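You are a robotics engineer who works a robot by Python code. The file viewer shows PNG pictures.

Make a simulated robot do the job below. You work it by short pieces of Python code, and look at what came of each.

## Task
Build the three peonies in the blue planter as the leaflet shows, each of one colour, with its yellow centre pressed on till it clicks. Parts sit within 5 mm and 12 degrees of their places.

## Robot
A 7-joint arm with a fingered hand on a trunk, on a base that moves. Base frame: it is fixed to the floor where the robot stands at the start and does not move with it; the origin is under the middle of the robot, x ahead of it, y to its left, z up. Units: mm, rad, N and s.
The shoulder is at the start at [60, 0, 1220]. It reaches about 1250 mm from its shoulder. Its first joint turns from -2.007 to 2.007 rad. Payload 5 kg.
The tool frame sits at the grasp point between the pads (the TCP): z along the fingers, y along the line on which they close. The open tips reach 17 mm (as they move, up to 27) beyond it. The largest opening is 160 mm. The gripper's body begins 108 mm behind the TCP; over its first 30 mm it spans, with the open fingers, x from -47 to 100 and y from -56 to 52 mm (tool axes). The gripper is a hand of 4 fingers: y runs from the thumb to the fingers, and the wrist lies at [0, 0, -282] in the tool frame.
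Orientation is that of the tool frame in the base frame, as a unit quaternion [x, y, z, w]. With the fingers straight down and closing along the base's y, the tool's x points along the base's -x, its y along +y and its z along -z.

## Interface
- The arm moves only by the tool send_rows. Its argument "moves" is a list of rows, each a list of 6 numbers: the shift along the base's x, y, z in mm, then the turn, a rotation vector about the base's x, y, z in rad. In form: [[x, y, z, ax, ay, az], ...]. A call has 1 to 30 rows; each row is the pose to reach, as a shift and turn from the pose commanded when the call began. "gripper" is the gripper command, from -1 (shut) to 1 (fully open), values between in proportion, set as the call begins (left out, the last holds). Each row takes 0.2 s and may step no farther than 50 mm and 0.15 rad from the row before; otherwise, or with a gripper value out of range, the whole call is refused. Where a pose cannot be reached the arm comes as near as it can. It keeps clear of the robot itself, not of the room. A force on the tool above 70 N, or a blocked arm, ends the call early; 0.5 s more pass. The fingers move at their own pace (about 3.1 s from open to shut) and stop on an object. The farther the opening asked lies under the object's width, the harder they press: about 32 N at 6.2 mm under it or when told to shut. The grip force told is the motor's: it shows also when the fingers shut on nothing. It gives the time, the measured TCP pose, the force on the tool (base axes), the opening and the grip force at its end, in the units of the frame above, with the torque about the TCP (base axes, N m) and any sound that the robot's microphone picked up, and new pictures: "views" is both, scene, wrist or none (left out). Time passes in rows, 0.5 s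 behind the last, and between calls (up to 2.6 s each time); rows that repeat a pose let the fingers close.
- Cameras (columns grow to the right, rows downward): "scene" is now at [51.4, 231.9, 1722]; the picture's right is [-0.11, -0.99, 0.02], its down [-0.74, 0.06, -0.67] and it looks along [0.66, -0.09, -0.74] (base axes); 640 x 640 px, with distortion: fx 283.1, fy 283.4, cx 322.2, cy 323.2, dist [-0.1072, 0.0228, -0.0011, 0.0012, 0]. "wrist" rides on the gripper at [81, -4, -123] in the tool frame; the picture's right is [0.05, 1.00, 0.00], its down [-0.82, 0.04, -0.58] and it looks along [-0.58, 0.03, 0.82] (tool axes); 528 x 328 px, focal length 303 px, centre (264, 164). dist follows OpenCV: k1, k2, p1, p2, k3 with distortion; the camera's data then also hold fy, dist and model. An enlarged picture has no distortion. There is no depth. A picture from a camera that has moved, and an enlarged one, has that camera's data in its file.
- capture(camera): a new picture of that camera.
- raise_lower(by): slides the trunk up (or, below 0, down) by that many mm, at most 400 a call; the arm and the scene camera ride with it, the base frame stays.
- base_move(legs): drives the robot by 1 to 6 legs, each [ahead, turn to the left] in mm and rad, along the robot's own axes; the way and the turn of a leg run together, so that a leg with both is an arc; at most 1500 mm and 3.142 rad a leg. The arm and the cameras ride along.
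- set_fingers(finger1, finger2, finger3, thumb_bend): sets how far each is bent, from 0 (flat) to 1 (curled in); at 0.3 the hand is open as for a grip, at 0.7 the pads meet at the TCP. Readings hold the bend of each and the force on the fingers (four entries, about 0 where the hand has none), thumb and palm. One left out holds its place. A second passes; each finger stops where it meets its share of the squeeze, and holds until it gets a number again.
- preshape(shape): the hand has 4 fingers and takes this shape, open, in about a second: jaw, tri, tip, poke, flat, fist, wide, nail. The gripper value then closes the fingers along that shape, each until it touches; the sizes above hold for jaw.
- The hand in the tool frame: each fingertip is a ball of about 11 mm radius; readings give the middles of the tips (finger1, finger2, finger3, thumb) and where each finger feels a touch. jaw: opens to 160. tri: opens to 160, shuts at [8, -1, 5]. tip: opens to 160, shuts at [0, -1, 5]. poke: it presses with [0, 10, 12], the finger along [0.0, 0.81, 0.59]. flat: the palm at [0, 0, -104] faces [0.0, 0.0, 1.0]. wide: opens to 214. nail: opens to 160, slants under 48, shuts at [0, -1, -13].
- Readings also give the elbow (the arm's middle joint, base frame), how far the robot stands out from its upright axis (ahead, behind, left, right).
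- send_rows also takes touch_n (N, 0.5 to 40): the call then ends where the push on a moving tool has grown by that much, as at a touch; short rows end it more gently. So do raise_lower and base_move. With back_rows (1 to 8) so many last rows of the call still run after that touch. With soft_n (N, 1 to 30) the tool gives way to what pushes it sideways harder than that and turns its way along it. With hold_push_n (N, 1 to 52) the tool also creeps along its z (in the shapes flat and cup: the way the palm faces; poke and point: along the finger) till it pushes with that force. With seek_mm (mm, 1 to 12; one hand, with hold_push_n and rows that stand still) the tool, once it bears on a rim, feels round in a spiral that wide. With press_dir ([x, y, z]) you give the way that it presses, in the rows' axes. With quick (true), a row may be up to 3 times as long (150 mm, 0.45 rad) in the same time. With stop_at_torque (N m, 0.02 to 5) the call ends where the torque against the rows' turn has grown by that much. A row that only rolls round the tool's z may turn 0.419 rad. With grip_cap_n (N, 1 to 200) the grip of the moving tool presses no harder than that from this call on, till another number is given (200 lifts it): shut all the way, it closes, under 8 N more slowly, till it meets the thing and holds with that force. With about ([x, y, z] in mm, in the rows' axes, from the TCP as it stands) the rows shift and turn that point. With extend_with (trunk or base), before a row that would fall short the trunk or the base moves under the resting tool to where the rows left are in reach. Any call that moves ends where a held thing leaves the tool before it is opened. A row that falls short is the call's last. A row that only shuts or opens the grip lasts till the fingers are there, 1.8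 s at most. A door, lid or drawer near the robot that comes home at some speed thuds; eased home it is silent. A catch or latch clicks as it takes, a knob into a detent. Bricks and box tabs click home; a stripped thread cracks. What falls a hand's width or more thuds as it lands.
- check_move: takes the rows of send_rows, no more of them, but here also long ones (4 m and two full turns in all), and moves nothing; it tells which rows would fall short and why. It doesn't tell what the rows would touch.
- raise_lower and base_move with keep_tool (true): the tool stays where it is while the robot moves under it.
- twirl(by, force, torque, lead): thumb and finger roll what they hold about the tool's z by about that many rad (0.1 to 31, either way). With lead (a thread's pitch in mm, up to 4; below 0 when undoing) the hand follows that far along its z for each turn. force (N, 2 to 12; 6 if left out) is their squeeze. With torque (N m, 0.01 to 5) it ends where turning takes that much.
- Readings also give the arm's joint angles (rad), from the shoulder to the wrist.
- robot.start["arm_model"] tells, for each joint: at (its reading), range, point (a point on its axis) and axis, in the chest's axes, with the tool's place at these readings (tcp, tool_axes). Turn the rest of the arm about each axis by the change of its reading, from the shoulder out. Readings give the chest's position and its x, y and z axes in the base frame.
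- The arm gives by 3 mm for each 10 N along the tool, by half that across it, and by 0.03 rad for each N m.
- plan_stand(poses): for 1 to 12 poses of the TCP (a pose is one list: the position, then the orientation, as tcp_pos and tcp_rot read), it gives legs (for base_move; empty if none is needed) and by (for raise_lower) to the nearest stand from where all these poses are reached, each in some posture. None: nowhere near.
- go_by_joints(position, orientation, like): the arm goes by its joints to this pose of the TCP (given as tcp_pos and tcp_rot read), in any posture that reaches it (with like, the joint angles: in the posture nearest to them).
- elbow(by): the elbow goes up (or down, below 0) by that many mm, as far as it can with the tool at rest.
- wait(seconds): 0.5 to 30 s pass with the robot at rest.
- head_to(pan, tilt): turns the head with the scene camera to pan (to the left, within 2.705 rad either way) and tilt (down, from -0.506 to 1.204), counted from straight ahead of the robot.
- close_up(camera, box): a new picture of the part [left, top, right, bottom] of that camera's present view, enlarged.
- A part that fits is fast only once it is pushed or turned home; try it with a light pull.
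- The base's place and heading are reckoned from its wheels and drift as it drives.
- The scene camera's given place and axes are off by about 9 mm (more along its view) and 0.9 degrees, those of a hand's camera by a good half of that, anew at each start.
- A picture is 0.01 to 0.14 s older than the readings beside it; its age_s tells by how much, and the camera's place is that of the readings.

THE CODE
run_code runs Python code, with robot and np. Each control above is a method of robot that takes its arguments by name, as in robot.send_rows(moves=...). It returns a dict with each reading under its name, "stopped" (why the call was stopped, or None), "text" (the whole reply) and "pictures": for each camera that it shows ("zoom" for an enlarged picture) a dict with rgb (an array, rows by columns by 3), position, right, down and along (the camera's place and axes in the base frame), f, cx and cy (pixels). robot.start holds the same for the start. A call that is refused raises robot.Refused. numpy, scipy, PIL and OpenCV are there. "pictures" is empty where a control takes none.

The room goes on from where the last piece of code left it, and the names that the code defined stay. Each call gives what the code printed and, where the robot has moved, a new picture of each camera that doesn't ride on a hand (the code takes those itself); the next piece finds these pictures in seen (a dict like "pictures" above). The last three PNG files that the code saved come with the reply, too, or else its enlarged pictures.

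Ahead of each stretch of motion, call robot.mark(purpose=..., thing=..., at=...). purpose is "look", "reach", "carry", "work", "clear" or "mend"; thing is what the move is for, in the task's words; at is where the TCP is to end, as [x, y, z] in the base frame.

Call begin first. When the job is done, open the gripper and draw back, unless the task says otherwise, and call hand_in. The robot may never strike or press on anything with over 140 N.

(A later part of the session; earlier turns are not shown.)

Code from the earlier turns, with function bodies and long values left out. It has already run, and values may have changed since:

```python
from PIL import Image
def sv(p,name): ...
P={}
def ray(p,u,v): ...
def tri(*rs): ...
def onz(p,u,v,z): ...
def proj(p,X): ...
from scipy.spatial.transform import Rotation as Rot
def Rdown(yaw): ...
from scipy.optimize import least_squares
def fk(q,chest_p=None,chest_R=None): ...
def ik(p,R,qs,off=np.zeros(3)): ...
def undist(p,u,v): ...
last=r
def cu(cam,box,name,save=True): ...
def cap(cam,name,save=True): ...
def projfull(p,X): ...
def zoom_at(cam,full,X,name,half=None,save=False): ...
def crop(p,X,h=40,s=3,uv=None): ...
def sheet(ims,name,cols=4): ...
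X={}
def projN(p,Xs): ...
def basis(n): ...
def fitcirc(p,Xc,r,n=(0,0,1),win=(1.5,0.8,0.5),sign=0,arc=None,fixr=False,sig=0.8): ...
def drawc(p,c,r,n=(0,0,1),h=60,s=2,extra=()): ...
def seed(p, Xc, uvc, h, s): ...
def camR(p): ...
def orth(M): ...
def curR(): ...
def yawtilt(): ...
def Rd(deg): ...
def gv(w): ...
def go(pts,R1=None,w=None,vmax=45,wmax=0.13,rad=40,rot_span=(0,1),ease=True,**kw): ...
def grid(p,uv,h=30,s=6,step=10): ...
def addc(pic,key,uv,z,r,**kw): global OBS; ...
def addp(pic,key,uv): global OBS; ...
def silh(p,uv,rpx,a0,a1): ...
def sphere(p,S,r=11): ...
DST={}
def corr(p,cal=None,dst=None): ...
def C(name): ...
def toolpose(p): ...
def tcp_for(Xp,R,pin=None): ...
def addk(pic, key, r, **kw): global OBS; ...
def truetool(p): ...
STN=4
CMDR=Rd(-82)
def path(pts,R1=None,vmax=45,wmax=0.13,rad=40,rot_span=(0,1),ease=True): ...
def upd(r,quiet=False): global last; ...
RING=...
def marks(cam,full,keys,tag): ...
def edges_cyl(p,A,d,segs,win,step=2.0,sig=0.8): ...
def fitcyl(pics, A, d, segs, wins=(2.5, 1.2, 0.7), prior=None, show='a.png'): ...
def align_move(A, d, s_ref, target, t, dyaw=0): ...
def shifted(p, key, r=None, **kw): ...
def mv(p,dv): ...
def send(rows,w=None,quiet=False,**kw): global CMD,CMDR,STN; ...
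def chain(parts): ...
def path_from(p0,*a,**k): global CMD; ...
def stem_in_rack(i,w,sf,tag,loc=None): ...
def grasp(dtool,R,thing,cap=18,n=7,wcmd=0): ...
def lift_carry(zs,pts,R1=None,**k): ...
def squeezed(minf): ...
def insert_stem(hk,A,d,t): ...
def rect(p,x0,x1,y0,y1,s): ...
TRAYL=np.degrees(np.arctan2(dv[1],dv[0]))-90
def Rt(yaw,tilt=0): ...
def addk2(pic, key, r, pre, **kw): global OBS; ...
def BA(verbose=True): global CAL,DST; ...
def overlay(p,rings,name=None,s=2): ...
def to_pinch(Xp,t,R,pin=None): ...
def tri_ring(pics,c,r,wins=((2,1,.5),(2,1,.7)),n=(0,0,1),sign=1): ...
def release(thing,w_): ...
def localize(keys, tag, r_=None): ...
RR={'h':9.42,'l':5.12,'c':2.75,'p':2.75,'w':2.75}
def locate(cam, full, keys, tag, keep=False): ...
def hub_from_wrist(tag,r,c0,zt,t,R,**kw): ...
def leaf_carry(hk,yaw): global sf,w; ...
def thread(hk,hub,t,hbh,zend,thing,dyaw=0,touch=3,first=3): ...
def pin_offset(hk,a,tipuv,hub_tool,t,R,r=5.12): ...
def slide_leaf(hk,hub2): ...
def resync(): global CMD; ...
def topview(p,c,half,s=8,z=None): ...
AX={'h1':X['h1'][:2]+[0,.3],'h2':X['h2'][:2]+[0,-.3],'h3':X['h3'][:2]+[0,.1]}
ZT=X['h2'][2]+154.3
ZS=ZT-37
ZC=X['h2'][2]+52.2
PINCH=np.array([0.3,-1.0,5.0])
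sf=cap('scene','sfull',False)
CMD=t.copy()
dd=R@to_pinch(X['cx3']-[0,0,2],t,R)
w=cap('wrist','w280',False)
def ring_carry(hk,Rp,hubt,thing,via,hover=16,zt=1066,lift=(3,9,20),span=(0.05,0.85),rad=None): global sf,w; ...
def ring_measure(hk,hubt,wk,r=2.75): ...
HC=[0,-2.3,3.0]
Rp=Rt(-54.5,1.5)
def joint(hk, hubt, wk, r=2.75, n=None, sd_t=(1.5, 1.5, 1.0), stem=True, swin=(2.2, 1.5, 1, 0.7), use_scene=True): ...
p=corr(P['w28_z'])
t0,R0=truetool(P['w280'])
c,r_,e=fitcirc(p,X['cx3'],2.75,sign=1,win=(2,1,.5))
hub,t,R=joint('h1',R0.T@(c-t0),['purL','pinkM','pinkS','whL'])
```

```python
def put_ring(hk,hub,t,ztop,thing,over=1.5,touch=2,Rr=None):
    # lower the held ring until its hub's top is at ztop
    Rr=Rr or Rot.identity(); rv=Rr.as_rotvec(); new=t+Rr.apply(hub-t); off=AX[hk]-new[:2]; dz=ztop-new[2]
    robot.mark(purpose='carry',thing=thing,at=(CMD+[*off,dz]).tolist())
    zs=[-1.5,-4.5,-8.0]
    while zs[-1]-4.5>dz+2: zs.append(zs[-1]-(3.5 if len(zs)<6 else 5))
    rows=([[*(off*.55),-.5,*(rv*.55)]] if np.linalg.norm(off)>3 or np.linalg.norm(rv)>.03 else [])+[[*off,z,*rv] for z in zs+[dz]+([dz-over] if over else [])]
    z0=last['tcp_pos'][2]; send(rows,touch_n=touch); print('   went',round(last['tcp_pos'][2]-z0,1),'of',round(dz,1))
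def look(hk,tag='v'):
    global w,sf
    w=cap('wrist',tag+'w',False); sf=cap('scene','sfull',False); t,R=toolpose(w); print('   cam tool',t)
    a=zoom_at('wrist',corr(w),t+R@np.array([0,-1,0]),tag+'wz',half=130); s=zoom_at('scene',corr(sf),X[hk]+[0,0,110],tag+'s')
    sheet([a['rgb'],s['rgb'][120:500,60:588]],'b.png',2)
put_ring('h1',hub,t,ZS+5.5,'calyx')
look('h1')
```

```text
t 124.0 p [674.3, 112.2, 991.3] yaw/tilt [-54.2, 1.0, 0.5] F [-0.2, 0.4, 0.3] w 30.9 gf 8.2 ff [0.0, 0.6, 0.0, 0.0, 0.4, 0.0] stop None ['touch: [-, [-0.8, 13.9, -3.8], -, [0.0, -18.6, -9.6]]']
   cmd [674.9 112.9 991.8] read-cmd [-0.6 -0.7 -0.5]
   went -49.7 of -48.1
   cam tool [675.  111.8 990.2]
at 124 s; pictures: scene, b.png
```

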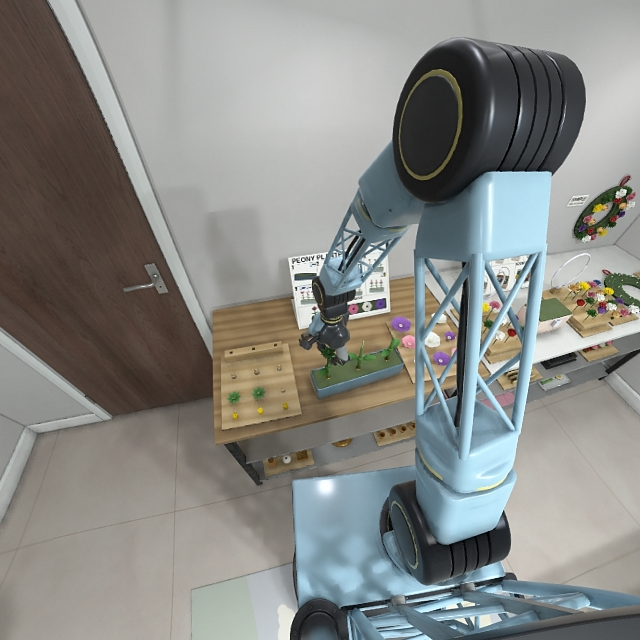

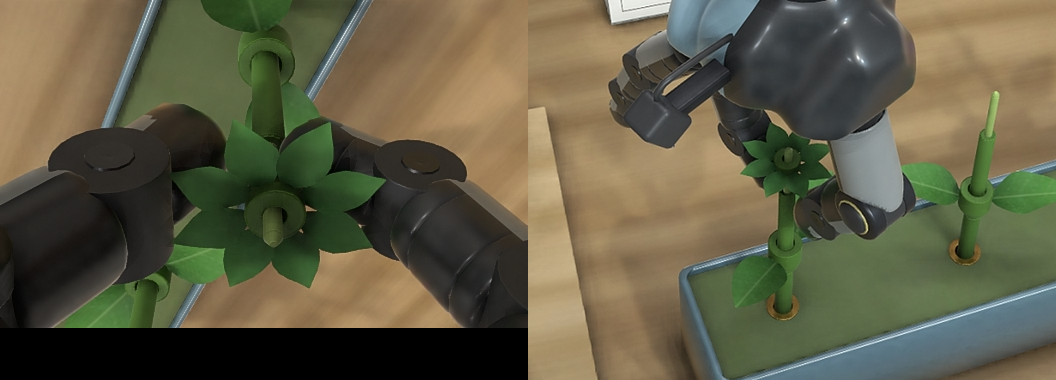

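```python
t,R=toolpose(w); g=np.r_[AX['h1'],1010]
a=corr(zoom_at('wrist',corr(w),g,'z1',half=70,save=True)); s=C('vs')
ca,r1,e1=fitcirc(a,onz(a,*proj(a,g),1010),7,sign=-1,win=(3,2,1,.5)); print(ca,r1,e1)
for z in (1005,1008,1011,1014): print(z,proj(a,np.r_[AX['h1'],z]),proj(s,np.r_[AX['h1'],z]))
print(proj(a,np.r_[AX['h1'],ZT]),last['fingertips'])
Image.fromarray(grid(s,proj(s,g),h=60,s=6)).save('a.png')
```

```text
[ 676.3  112.1 1010. ] 7.158088293771027 0.09698633514451238
1005 [263.4 138.3] [320.5 286.9]
1008 [263.9 153.3] [320.6 283.5]
1011 [264.4 168.8] [320.8 280.1]
1014 [265.  184.9] [321.  276.7]
[266.6 232.9] [[30.4, 96.1, 5.3], [-0.1, 16.7, 2.3], [-30.1, 94.3, 4.6], [0.0, -27.0, 2.5]]
at 124 s; pictures: z1.png, a.png
```

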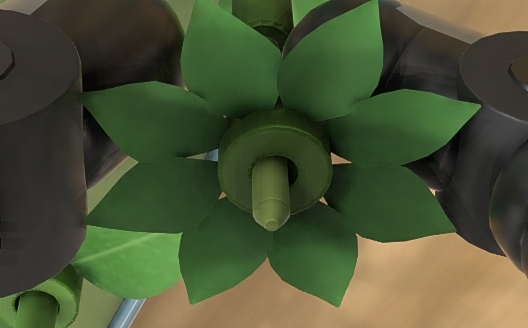

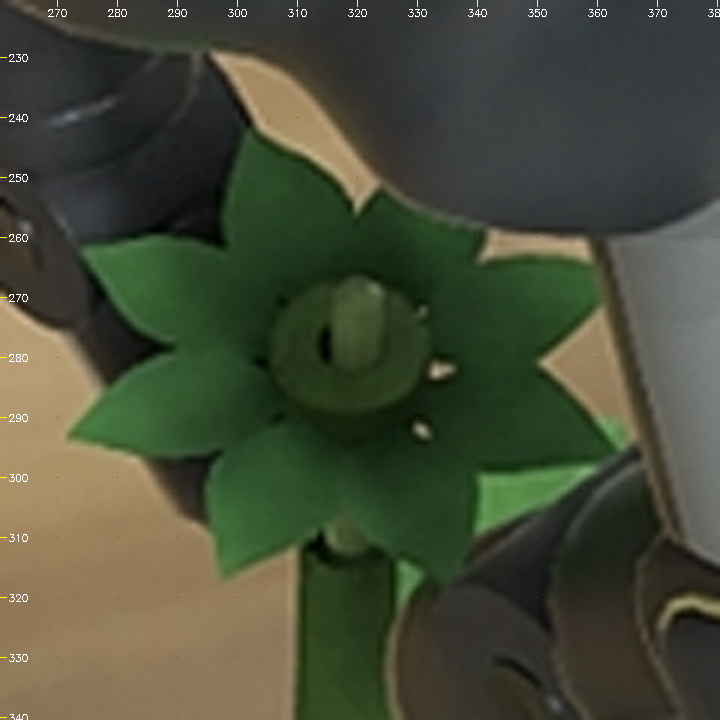

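```python
release('calyx',66)
look('h1')
```

```text
t 126.2 p [674.3, 112.2, 991.5] yaw/tilt [-54.3, 1.1, 0.6] F [-0.2, 0.7, -0.1] w 64.9 gf 0.1 ff [0.1, 0.1, 0.1, 0.1, 0.0, 0.0] stop None ['mean force: [0.08, -0.03, 0.21]']
   cmd [674.9 112.9 991.8] read-cmd [-0.6 -0.7 -0.3]
   cam tool [675.  111.7 990.3]
at 126 s; pictures: scene, b.png
```

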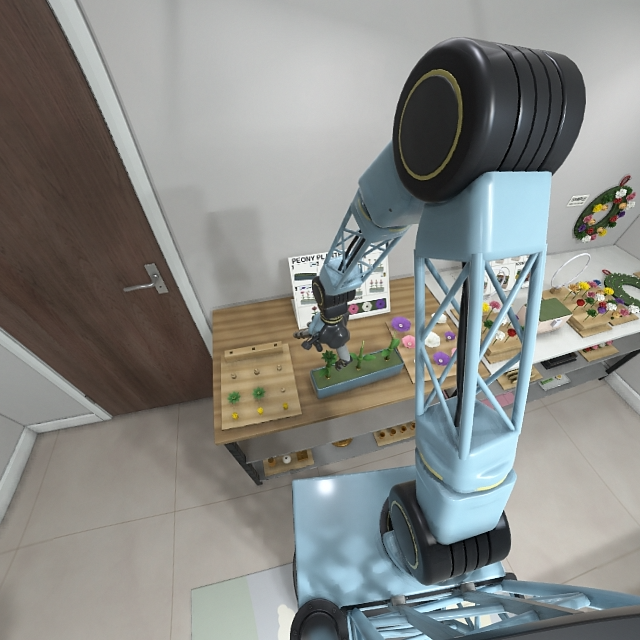

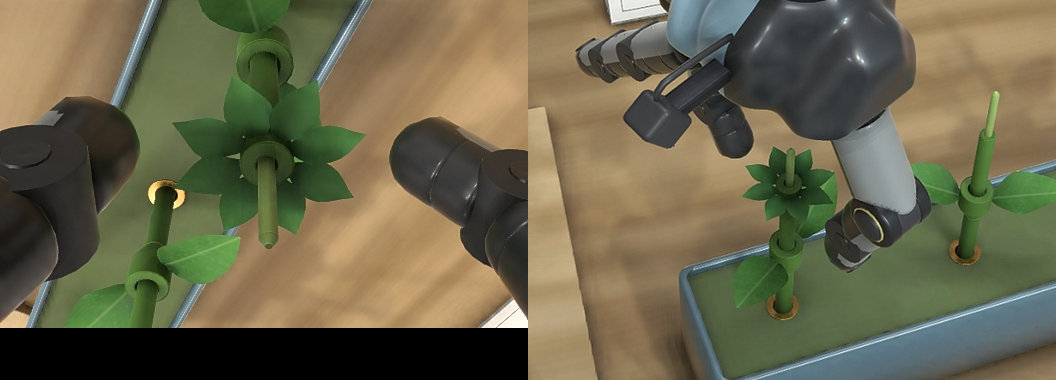

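```python
g=np.r_[AX['h1'],1005]
a=corr(zoom_at('wrist',corr(w),g,'z1',half=56,save=True)); s=C('vs'); ds=shifted(s,'h1'); s=mv(s,ds)
print(proj(a,np.r_[AX['h1'],ZT]))
def seat(p,hk,z0,r=7,sign=-1,win=(1.5,1,.5),**k):
    c,r_,e=fitcirc(p,np.r_[AX[hk],z0],r,sign=sign,win=win,**k); x,er=tri(ray(p,*proj(p,c)),(np.r_[AX[hk],0],np.array([0,0,1.]))); print('  ring z',x[2].round(1),'above shoulder',(x[2]-ZS).round(1),'r',round(r_,2),'e',round(e,2),'side',round(2*er[0],1)); return x[2]
seat(a,'h1',991); seat(s,'h1',991)
overlay(a,[(np.r_[AX['h1'],991],7),(np.r_[AX['h1'],ZT],.8)],'a.png');
```

```text
h1 shift [-0.1  0.1] r 9.38 e 0.11
[267.9 282. ]
  ring z 991.7 above shoulder 6.3 r 6.95 e 0.07 side 0.2
  ring z 990.9 above shoulder 5.6 r 6.73 e 0.16 side 0.6
at 126 s; pictures: z1.png, a.png
```

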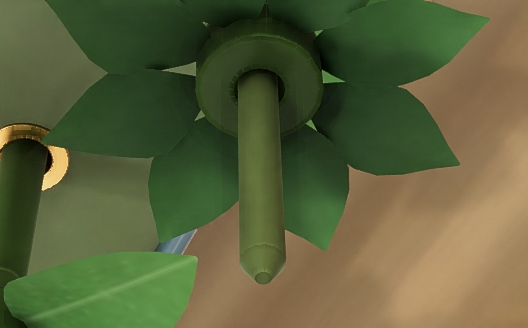

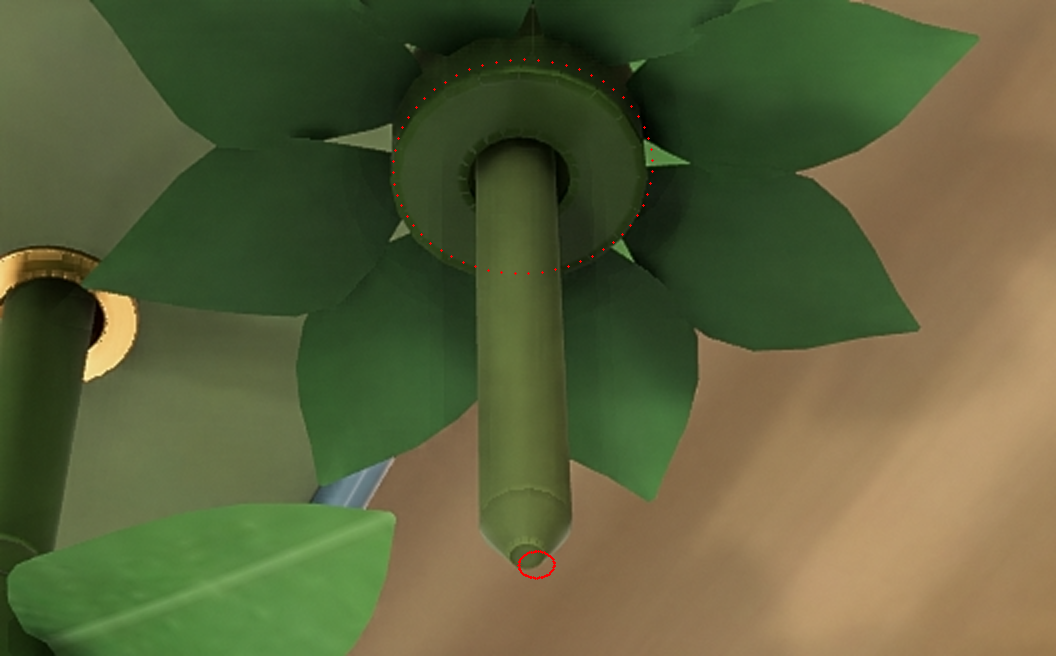

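```python
def calyx_pick(k,via,keys):
    global w,sf,CMD
    resync(); Rg=Rt(TRAYL-22.5,1.5)
    T=tcp_for(X[k]+[0,0,-1.5],Rg,PINCH)
    robot.mark(purpose='reach',thing='calyx',at=T.tolist())
    go(via+[T+[0,0,130],T+[0,0,25]],Rg,rad=[25]+[50]*(len(via)-1)+[60],vmax=45,rot_span=(0.2,0.85))
    w=cap('wrist','wp',False); t,R=locate('wrist',w,keys,'wp'); dd=R@to_pinch(X[k]-[0,0,1.5],t,R); print('   to go',dd)
    CMD=t.copy(); go([CMD+dd],None,vmax=12)
    send([[0]*6],w=0,grip_cap_n=8)
    ok=squeezed(5)
    w=cap('wrist','wg',False); p=corr(zoom_at('wrist',corr(w),X[k],'wgz',half=100,save=True)); t0,R0=truetool(w)
    c,r_,e=fitcirc(p,X[k],2.75,sign=1,win=(2,1,.5)); ht=R0.T@(c-t0); print('   hub in tool',ht,round(r_,2))
    return ok and 38<last['gripper_width']<48,ht
tx=CMDR.apply([1,0,0]);tx[2]=0
ok,ht=calyx_pick('cx2',[CMD+[0,0,35],CMD+[0,0,40]+70*tx],['cx2','cx1'])
if ok:
    ring_carry('h2',Rt(-54.5,1.5),ht,'calyx',[[CMD[0],CMD[1],960],[CMD[0]+10,CMD[1]-90,1064]])
    locate('scene',sf,['h1','h2','h3'],'sm'); hub,t,R=joint('h2',ht,['purL','pinkM','pinkS','whL'])
```

```text
t 129.0 p [655.4, 357.5, 857.2] yaw/tilt [-15.1, 0.5, 1.0] F [-0.6, 0.0, 0.3] w 65.3 gf 0.1 ff [0.0, 0.0, 0.1, 0.0, 0.0, 0.1] stop None []
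   cmd [656.4 357.4 857.7] read-cmd [-1.   0.1 -0.5]
   cx2 [-0.6 -0.9] 2.76 0.018 
   cx1 [-0.3 -0.1] 2.76 0.012 
   wrist station [ 0.8  0.6 -0.7] 1.5
   tool [656.5 357.1 857.1] -cmd [ 0.1 -0.2 -0.6]
   to go [ -0.1   0.2 -24.4]
t 130.3 p [657.0, 356.6, 835.3] yaw/tilt [-15.2, 0.5, 1.2] F [0.0, 0.0, -0.3] w 65.3 gf 0.0 ff [0.1, 0.1, 0.0, 0.0, 0.1, 0.1] stop None []
   cmd [656.4 357.4 832.7] read-cmd [ 0.6 -0.8  2.6]
t 132.2 p [657.1, 356.7, 835.6] yaw/tilt [-15.2, 0.5, 1.2] F [-0.1, 0.2, 0.9] w 40.9 gf 7.6 ff [0.1, 6.6, 0.0, 0.0, 6.4, 0.0] stop None ['mean force: [-0.06, 0.0, 0.28]', 'touch: [-, [-0.6, 21.8, 9.4], -, [0.5, -23.1, 6.6]]']
   cmd [656.4 357.4 832.7] read-cmd [ 0.7 -0.7  2.9]
   hub in tool [ 1.6 -0.7  4.6] 2.72
t 135.9 p [701.2, -2.4, 1043.1] yaw/tilt [-54.4, 0.9, 0.8] F [0.4, -0.3, 0.3] w 40.4 gf 8.4 ff [0.1, 6.2, 0.0, 0.1, 6.2, 0.0] stop None ['touch: [-, [-0.4, 21.8, 8.0], -, [0.5, -23.3, 7.4]]']
   cmd [ 701.7   -1.3 1042.9] read-cmd [-0.5 -1.1  0.2]
   h1 [0.  0.1] 9.42 0.131 
   h2 [-0.   0.1] 9.47 0.121 
   h3 [0.2 0.1] 9.5 0.153 
   scene station [-0. -0.  0.] 0.1
   purL [-1.1  0.8] 2.71 0.029 
   pinkM [-1.2  0.9] 3.06 0.093 DROPPED
   pinkS [-1.2  1.3] 2.74 0.051 
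   whL [-1.3 -0.2] 1.29 0.059 DROPPED
   wrist ring [ 698.7   -2.5 1037.7] 2.72 0.071 scene ring [ 700.    -2.9 1037.7] 2.72 0.07 True edges 54
   station [0.8 0.  0.6] cost 2.5 hub [ 699.6   -2.6 1038.2] sd [0.5 0.3 0.7] in tool [ 1.8 -0.8  4.7] OFF AXIS [-0.8 -2.4] above tip 15.9
at 136 s; pictures: scene, wc.png, sc.png, a.png
```

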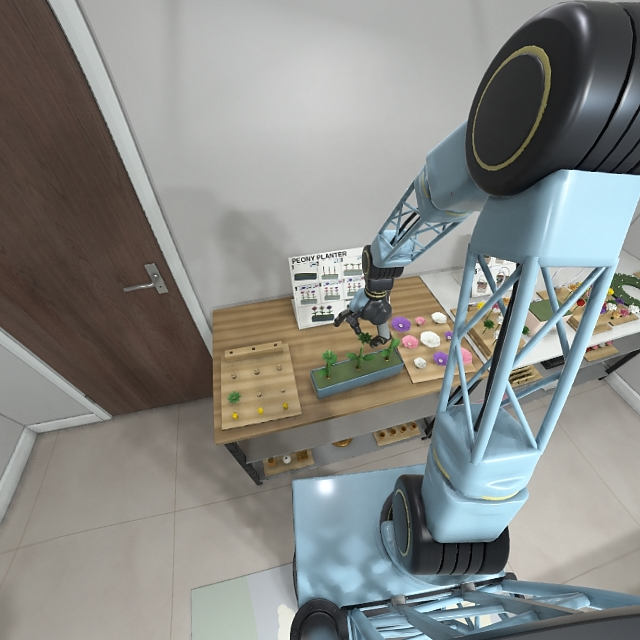

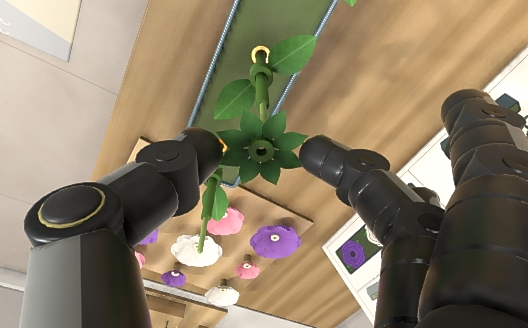

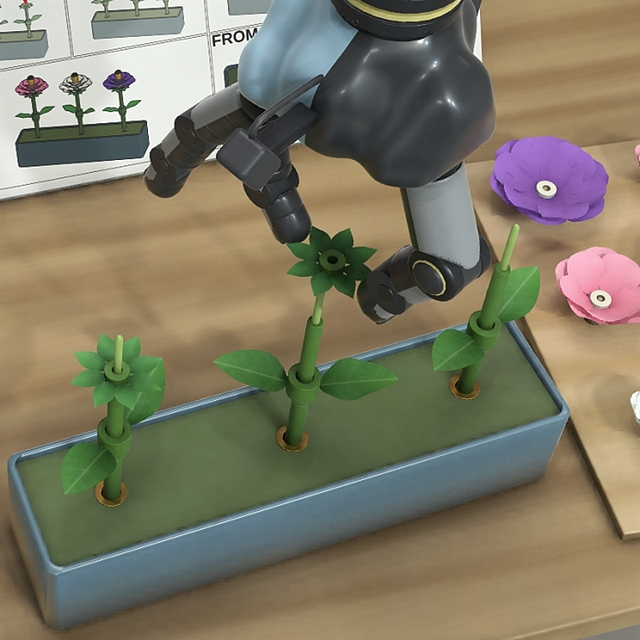

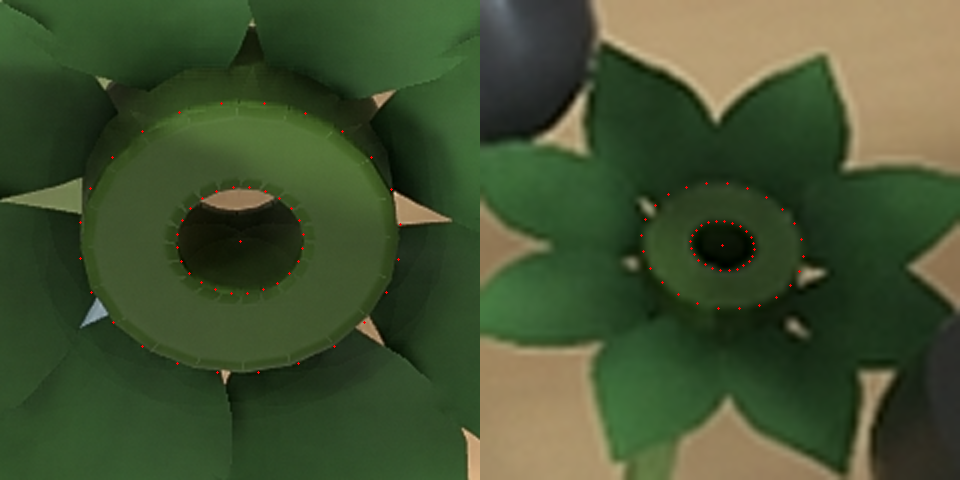

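```python
put_ring('h2',hub,t,ZS+6+3,'calyx',over=0)
look('h2')
```

```text
t 138.6 p [704.3, -0.2, 999.8] yaw/tilt [-54.4, 0.9, 0.8] F [0.1, -0.3, 0.9] w 40.5 gf 7.9 ff [0.0, 6.2, 0.0, 0.0, 6.1, 0.0] stop None ['touch: [-, [0.2, 21.5, 7.5], -, [0.2, -22.6, 8.6]]']
   cmd [702.5   1.1 999.1] read-cmd [ 1.8 -1.3  0.7]
   went -43.3 of -43.9
   cam tool [703.5  -0.6 997.6]
at 139 s; pictures: scene, b.png
```

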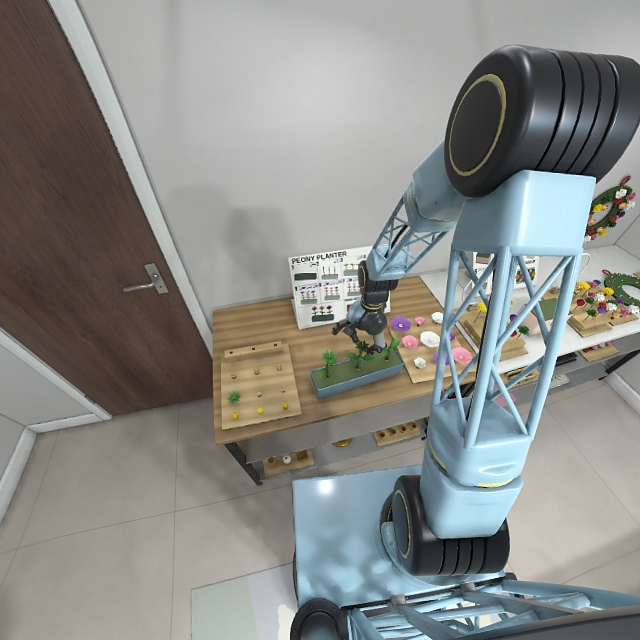

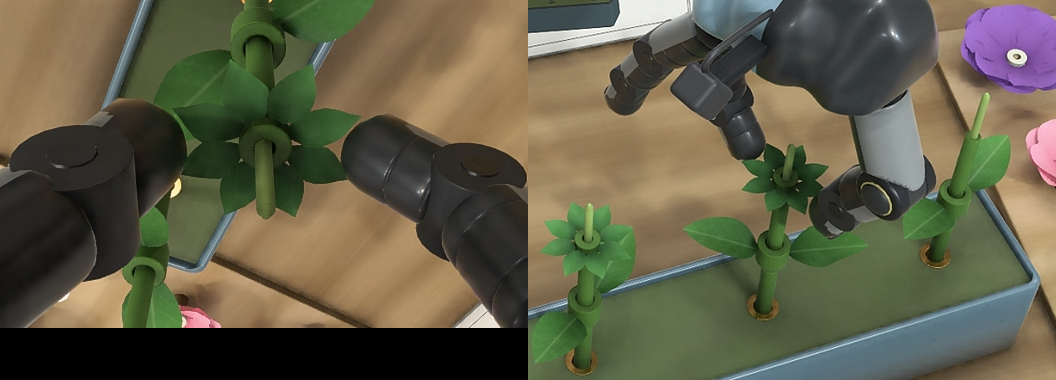

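```python
release('calyx',66)
ok,ht=calyx_pick('cx1',[[CMD[0],CMD[1],1062],[670,220,1058]],['cx1'])
if ok:
    ring_carry('h3',Rt(-54.5,1.5),ht,'calyx',[[CMD[0],CMD[1],960],[CMD[0]+15,CMD[1]-130,1064]])
    locate('scene',sf,['h1','h2','h3'],'sm'); hub,t,R=joint('h3',ht,['purL','whS','whM','purS'])
```

```text
t 140.4 p [704.1, -0.5, 999.9] yaw/tilt [-54.4, 1.0, 0.8] F [0.6, -0.9, -0.5] w 65.0 gf 0.1 ff [0.0, 0.1, 0.0, 0.0, 0.1, 0.0] stop None ['mean force: [-0.07, -0.09, 0.1]']
   cmd [702.5   1.1 999.1] read-cmd [ 1.6 -1.6  0.8]
t 144.3 p [644.4, 443.0, 858.1] yaw/tilt [-15.3, 0.2, 1.4] F [-0.2, 1.1, 0.2] w 65.1 gf 0.1 ff [0.0, 0.0, 0.1, 0.0, 0.0, 0.0] stop None []
   cmd [645.9 441.6 857.8] read-cmd [-1.5  1.4  0.3]
   cx1 [-0.9 -0.9] 2.75 0.013 
   wrist station [0.7 0.8 0.2] 0.7
   tool [643.1 443.8 857.3] -cmd [-2.7  2.2 -0.5]
   to go [  2.7  -2.2 -24.5]
t 145.6 p [648.5, 439.2, 832.8] yaw/tilt [-15.3, 0.2, 1.4] F [-0.1, 0.2, -0.1] w 65.1 gf 0.1 ff [0.0, 0.0, 0.0, 0.0, 0.0, 0.1] stop None []
   cmd [645.9 441.6 832.8] read-cmd [ 2.6 -2.4 -0. ]
t 147.5 p [648.5, 439.7, 832.9] yaw/tilt [-15.3, 0.3, 1.5] F [-0.5, 0.6, 0.3] w 41.1 gf 8.3 ff [0.0, 7.4, 0.0, 0.1, 6.3, 0.1] stop None ['mean force: [0.33, 0.34, 0.19]', 'touch: [-, [-0.2, 23.2, 5.0], -, [-0.6, -22.9, 5.0]]']
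   cmd [645.9 441.6 832.8] read-cmd [ 2.6 -1.9  0.1]
   hub in tool [ 3.1 -0.3  2.9] 2.79
t 150.5 p [674.2, 243.6, 1063.4] yaw/tilt [-35.4, 0.9, 1.3] F [1.0, 0.4, -0.4] w 20.7 gf 0.0 ff [0.0, 0.0, 0.1, 0.1, 0.1, 0.1] stop stopped in row 13: the held thing left the tool; the commanded pose is now the measured one ['heard: thud', 'stopped in row 13: the held thing left the tool; the commanded pose is now the measured one']
   cmd [ 671.7  243.2 1064.3] read-cmd [ 2.5  0.4 -0.9]
   h1 [0.1 0.2] 9.34 0.139 
   h2 [-0.2  0.3] 9.45 0.137 
   h3 [-0.1  0.3] 9.43 0.222 
   scene station [-0.   0.1 -0. ] 0.4
   purL [ 0.2 -1.4] 2.08 0.178 DROPPED
   whS [-1.  1.] 2.71 0.031 
   whM [0.1 0.3] 2.9 0.23 DROPPED
   purS [2.9 1. ] 3.42 0.137 DROPPED
   wrist ring [ 671.1  239.7 1059.6] 3.53 0.213 scene ring [ 687.   238.7 1059.6] 18.54 0.296 False edges 56
   station [ 0.2  1.4 -0.1] cost 4.6 hub [ 671.4  241.2 1059.4] sd [0.7 0.7 1.1] in tool [ 3.3 -1.5  3. ] OFF AXIS [-54.9 353.1] above tip 37.0
at 152 s; pictures: scene, wc.png, sc.png, a.png
```

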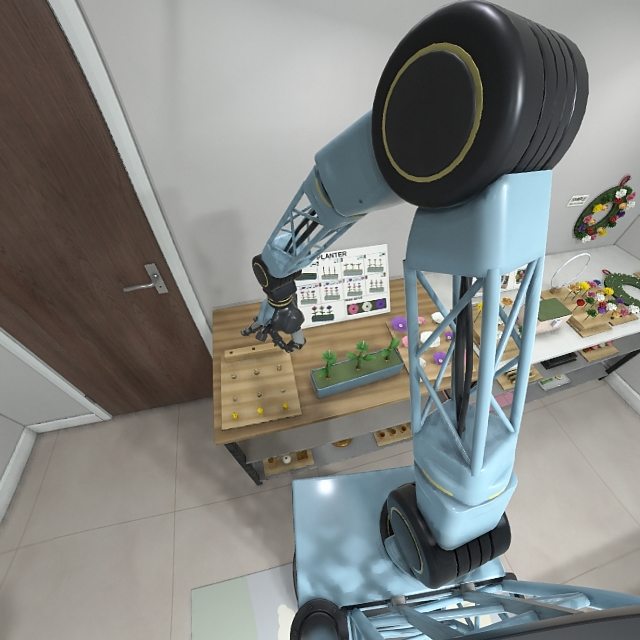

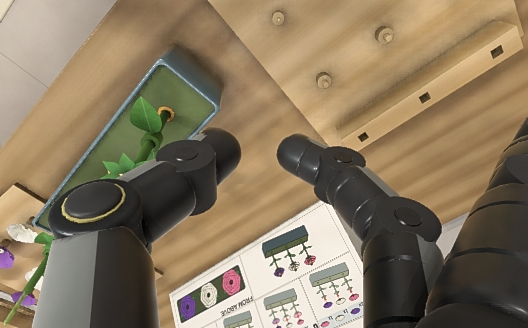

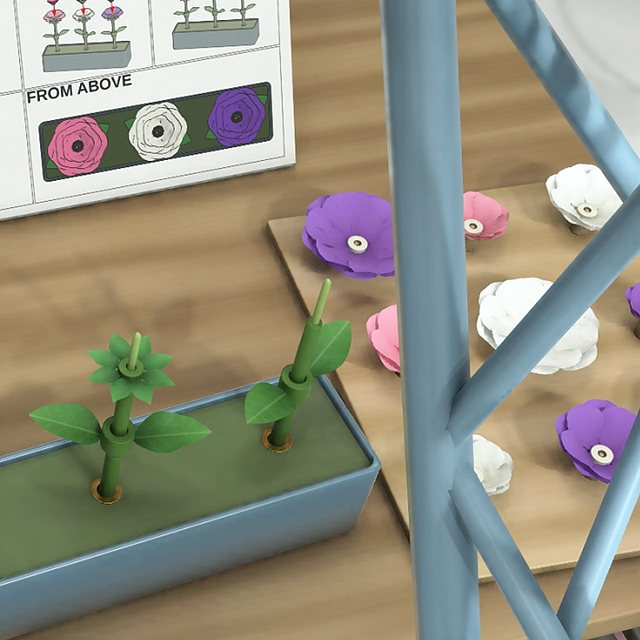

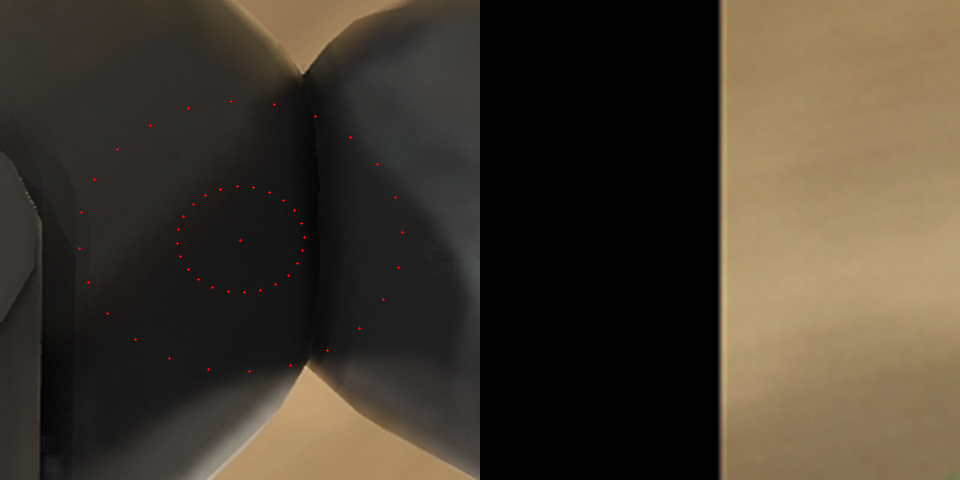

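```python
sv(P['wgz'],'c.png')
sf=cap('scene','sfull',False)
cu('scene',[180,280,400,500],'a'); 
p=cap('wrist','b')
```

```text
at 152 s; pictures: c.png, a.png, b.png
```

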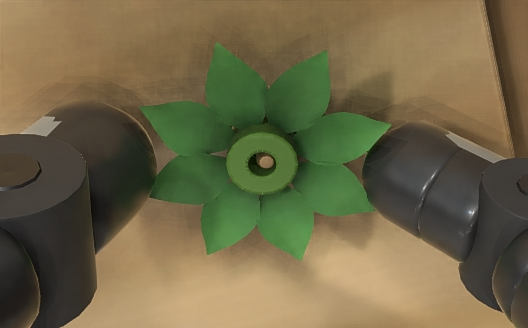

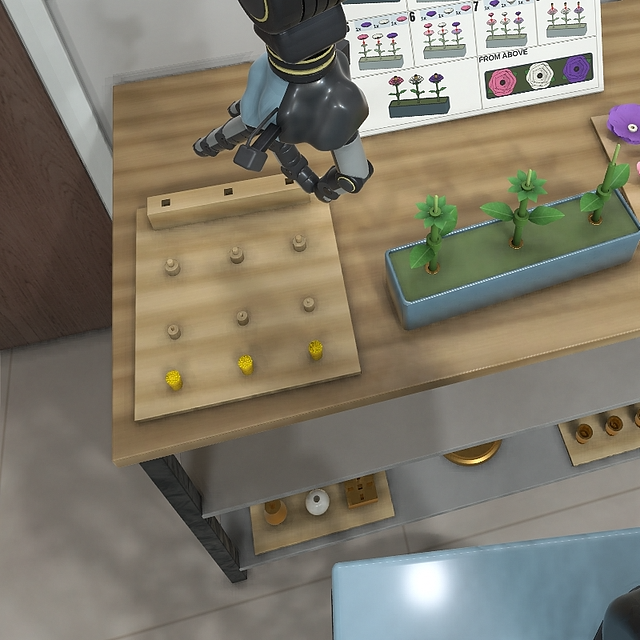

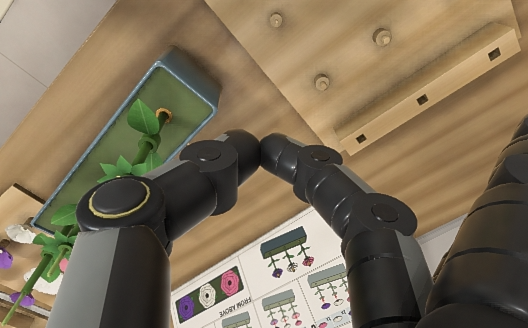

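```python
cu('scene',[0,380,300,640],'a'); cu('scene',[150,420,330,600],'b'); sv(sf,'c.png')
```

```text
at 152 s; pictures: a.png, b.png, c.png
```

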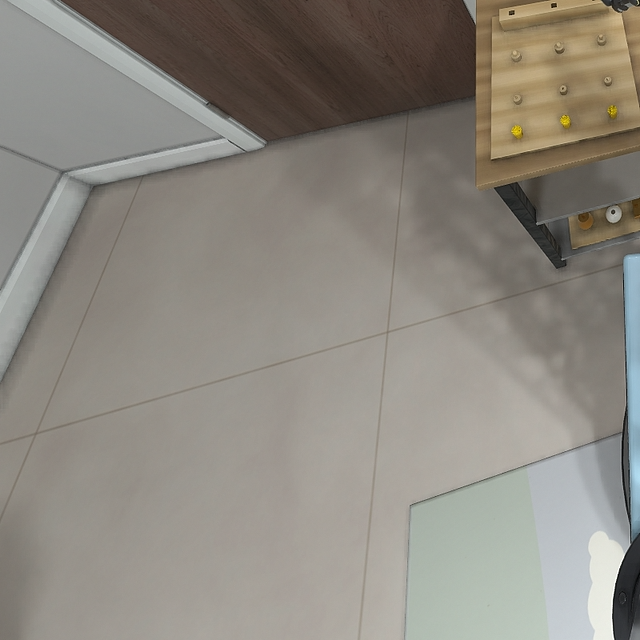

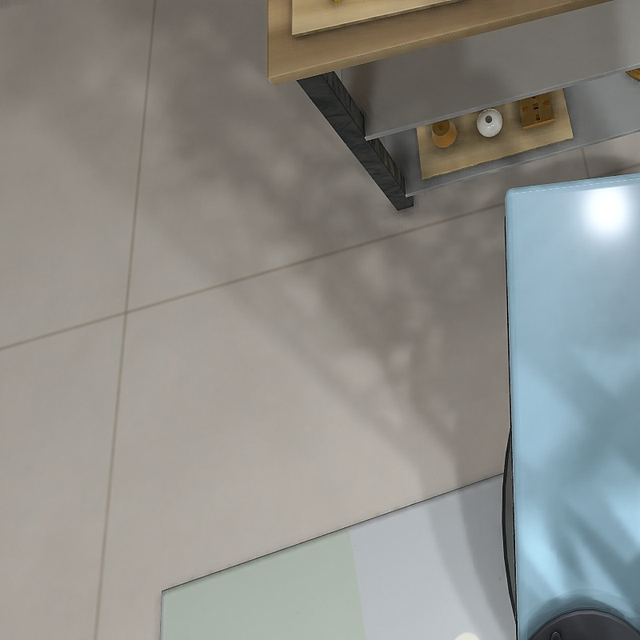

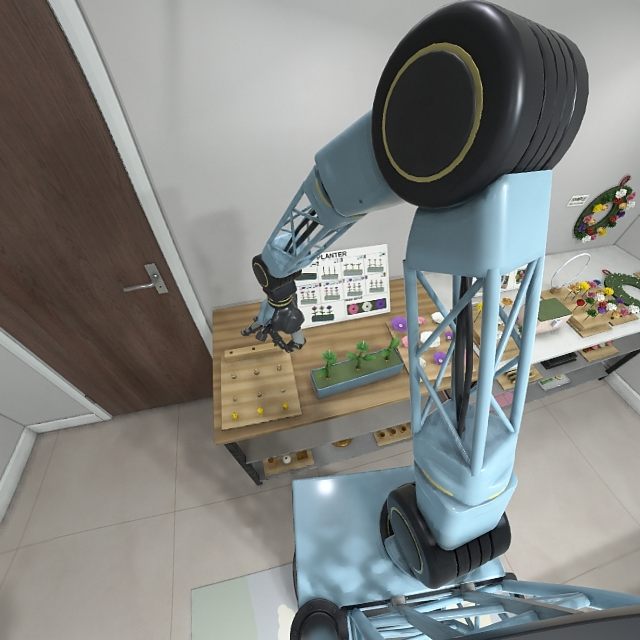

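```python
cu('scene',[205,245,335,375],'a'); cu('scene',[300,330,460,490],'b'); cu('scene',[440,330,640,640],'c')
```

```text
at 152 s; pictures: a.png, b.png, c.png
```

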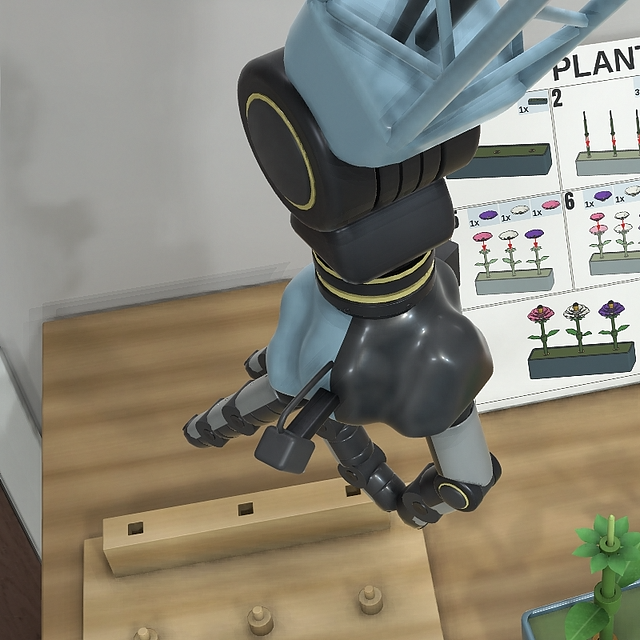

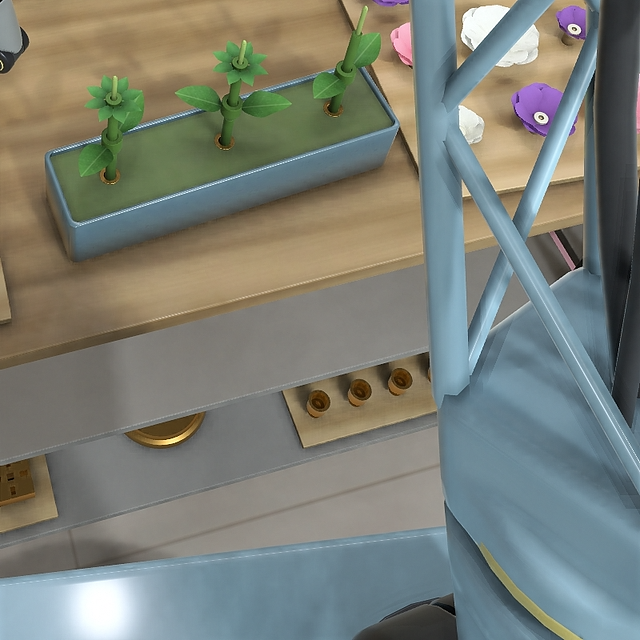

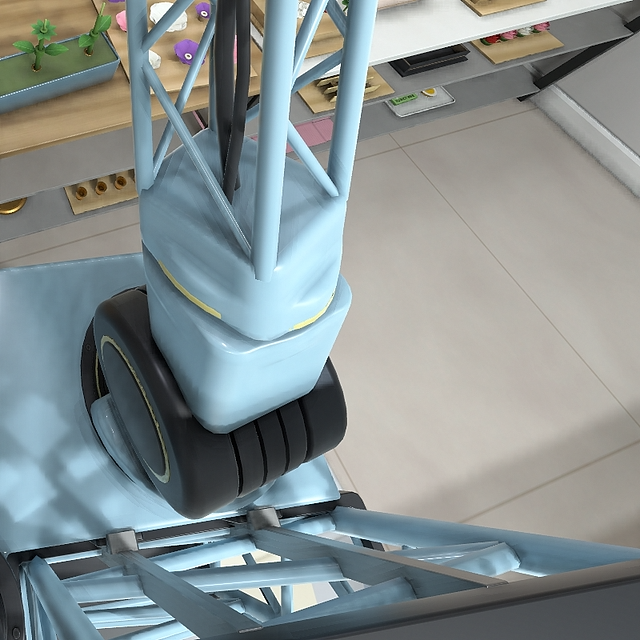

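```python
robot.mark(purpose='mend',thing='fallen calyx',at=CMD.tolist())
r=robot.head_to(pan=1.5,tilt=1.1); upd(r); STN+=1
```

```text
t 153.8 p [674.7, 241.7, 1061.9] yaw/tilt [-35.4, 0.8, 1.4] F [0.5, -0.4, -0.2] w 0.2 gf 8.2 ff [0.0, 0.1, 0.1, 0.0, 0.0, 0.0] stop None []
at 154 s; pictures: scene
```

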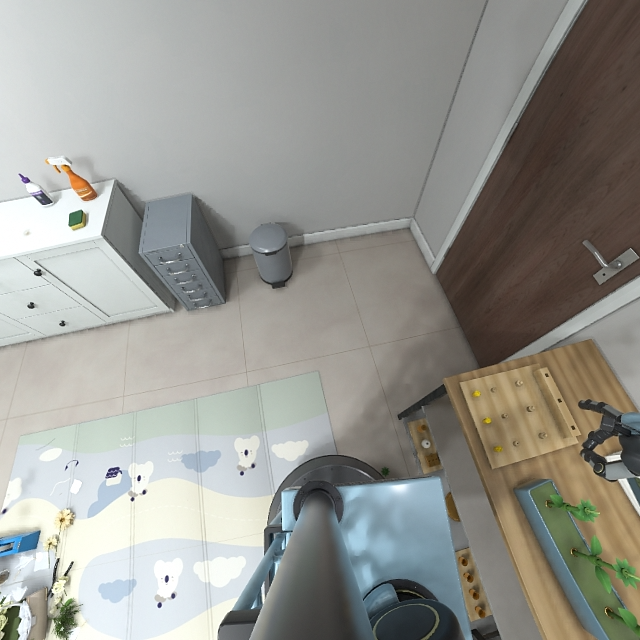

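```python
sf=cap('scene','sfl',False); print(sf['position'])
p=cu('scene',[334,420,434,520],'a'); p2=cu('scene',[255,410,455,610],'b')
p=corr(p)
g=p['rgb'].astype(int); m=(g[...,1]>g[...,0]+15)&(g[...,1]>g[...,2]+15); vv,uu=np.nonzero(m); print(uu.mean(),vv.mean(),uu.min(),uu.max(),vv.min(),vv.max())
print(onz(p,uu.mean(),vv.mean(),5))
print(last['text'])
```

```text
[  82.   272.  1703.2]
316.50383631713555 315.15089514066494 291 343 286 344
[410.9 200.4   5. ]
clock: 153.8
tcp_pos: [674.7, 241.7, 1061.9]
tcp_rot: [0.304, 0.953, 0.014, 0.003]
contact_force: [0.5, -0.4, -0.2]
wrist_torque: [0.01, 0.0, -0.01]
gripper_width: 0.2
gripper_force: 8.2
shape: tip
bend: [0.27, 0.71, 0.27, 0.7]
finger forces: [0.0, 0.1, 0.1, 0.0, 0.0, 0.0]
fingertips: [[29.3, 95.4, 5.5], [-0.1, 7.3, 5.7], [-30.2, 94.8, 5.1], [0.3, -11.5, 3.8]]
joint angles: [-0.211, 0.347, 0.283, 2.114, -0.141, 0.66, -0.365]
elbow: [375.2, 56.0, 1674.2]
trunk travel left (down, up): [-575.0, 415.0]
robot x, y, heading: [112.0, 0.9, 0.003]
stands out: [658.0, 309.0, 497.0, 350.0]
chest position: [131.4, -0.7, 1222.1]
chest axes: [[0.9999, 0.0027, -0.0142], [-0.0027, 1.0, -0.0002], [0.0142, 0.0002, 0.9999]]
head pan, tilt: [1.501, 1.1]
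at 154 s; pictures: a.png, b.png
```

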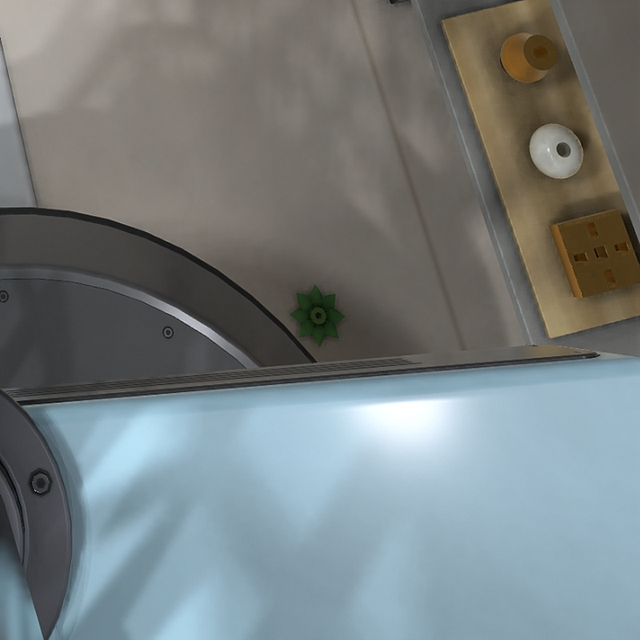

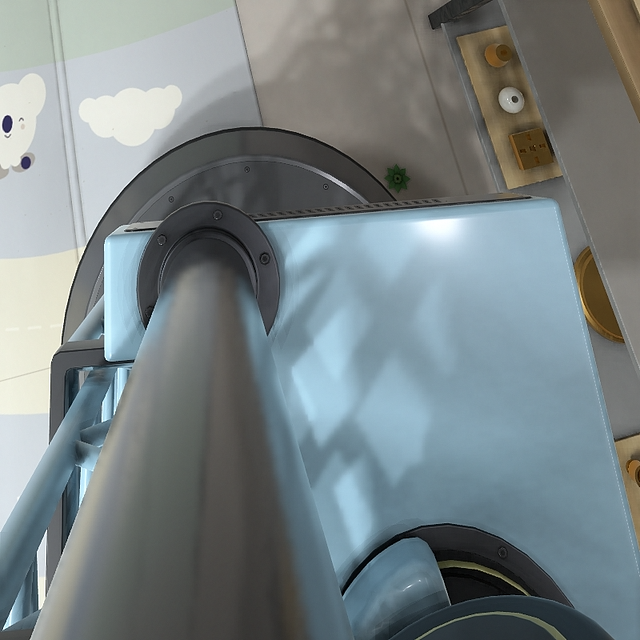

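```python
CF=onz(p,318,316,6); print(CF)
for y in (0,-45,-90):
    r=robot.plan_stand(poses=[[CF[0],CF[1],z]+list(Rd(y).as_quat()) for z in (8,150,400)]); print(y,r['text'])
S=corr(sf)
for nm,uv,z in (('toy',(65,520),30),('toy2',(70,610),30),('toy3',(30,540),30),('leg',(400,416),0),('shelf',(408,440),130),('table',(443,379),800),('table2',(533,620),800),('plate',(441,477),1110)):
    o,d_=undist(S,*uv); print(nm,o+d_*(z-o[2])/d_[2])
q=np.array(last['joint angles'])
for b in (250,300,350,400):
  for dz in (-400,-500):
    off=np.array([112-b,0,dz]); qq=q.copy()
    for z in (400,200,8):
        qq,e=ik(np.array([CF[0],CF[1],z]),Rd(-20).as_matrix(),qq,off+[15,24,4]); 
    print(b,dz,np.round(qq,2).tolist(),round(e,1),'elbow',fk(qq)[2][3]+off)
```

```text
[411.9 199.7   6. ]
0 legs: [[-75.0, 0.0]]
by: -400.0
-45 legs: [[-75.0, 0.0]]
by: -300.0
-90 legs: [[-75.0, 0.0]]
by: -300.0
toy [-1334.8    26.1    30. ]
toy2 [-1185.1  -339.8    30. ]
toy3 [-1498.2   -57.3    30. ]
leg [543.8 489.9   0. ]
shelf [529.5 347.  130. ]
table [490.3 493.3 800. ]
table2 [ 579.5 -148.   800. ]
plate [ 301.2  229.4 1110. ]
250 -400 [-0.77, 1.71, -0.41, 1.59, 1.95, 0.44, -2.38] 0.0 elbow [287.  326.  709.5]
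250 -500 [-0.79, 1.52, -0.44, 1.8, 1.92, 0.47, -2.42] 0.0 elbow [288.1 342.4 703.6]
300 -400 [-0.31, 1.63, 0.01, 1.48, -0.38, 0.03, -0.53] 0.0 elbow [344.  152.7 745. ]
300 -500 [-0.32, 1.43, 0.01, 1.69, -0.36, 0.02, -0.54] 0.0 elbow [348.  155.9 745.6]
350 -400 [-0.25, 1.65, 0.06, 1.35, -0.41, 0.15, -0.58] 0.0 elbow [300.7 124.4 735.6]
350 -500 [-0.26, 1.45, 0.05, 1.57, -0.38, 0.13, -0.58] 0.0 elbow [306.5 128.5 737.2]
400 -400 [-0.2, 1.69, 0.11, 1.21, -0.41, 0.27, -0.64] 0.0 elbow [253.  101.5 719.3]
400 -500 [-0.2, 1.48, 0.09, 1.44, -0.38, 0.25, -0.64] 0.0 elbow [262.4 105.7 723. ]
at 154 s; pictures: scene
```

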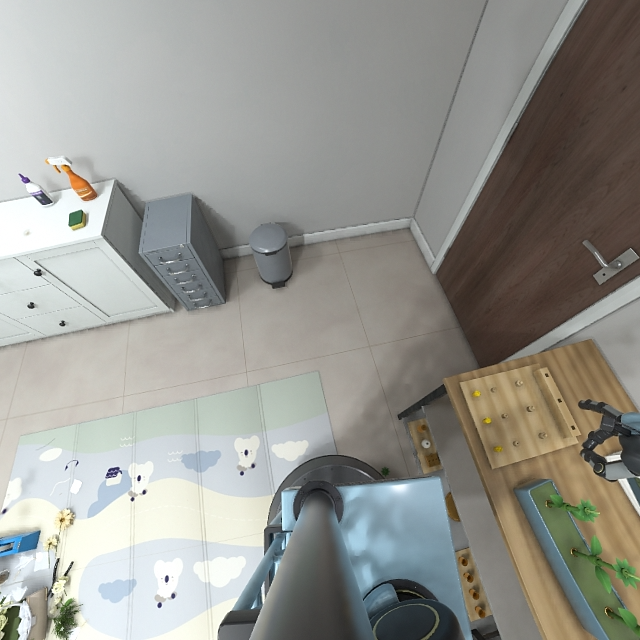

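```python
Xtab={k:v.copy() for k,v in X.items()}; AXtab={k:v.copy() for k,v in AX.items()}
robot.mark(purpose='mend',thing='fallen calyx',at=[225,242,1062])
upd(robot.head_to(pan=0.0,tilt=0.95))
upd(robot.base_move(legs=[[-450,0]])); print(last['robot x, y, heading'])
robot.mark(purpose='mend',thing='fallen calyx',at=[225,242,662])
upd(robot.raise_lower(by=-400)); STN+=1
CMD=np.array(last['tcp_pos'],float); CMDR=curR()
sf=cap('scene','sfl',False); p=corr(zoom_at('scene',corr(sf),CF,'a',save=True)); print(last['elbow'],last['joint angles'],sf['position'])
```

```text
t 155.8 p [674.7, 241.7, 1061.9] yaw/tilt [-35.4, 0.8, 1.4] F [-0.7, 0.7, 0.1] w 0.2 gf 8.5 ff [0.0, 0.0, 0.1, 0.0, 0.0, 0.0] stop None []
t 159.0 p [205.0, 247.3, 1068.7] yaw/tilt [-34.9, 1.0, 1.5] F [-0.2, -0.6, -0.2] w 0.2 gf 7.3 ff [0.0, 0.0, 0.1, 0.0, 0.0, 0.1] stop None []
[-355.0, 0.7, 0.013]
t 164.3 p [205.8, 248.1, 673.8] yaw/tilt [-34.9, 1.0, 1.5] F [-0.6, 0.3, 0.0] w 0.2 gf 7.6 ff [0.1, 0.0, 0.1, 0.1, 0.0, 0.1] stop None []
[-78.9, 55.1, 1271.8] [-0.201, 0.375, 0.283, 2.075, -0.138, 0.686, -0.382] [-334.8  203.8 1318.6]
at 164 s; pictures: scene, a.png
```

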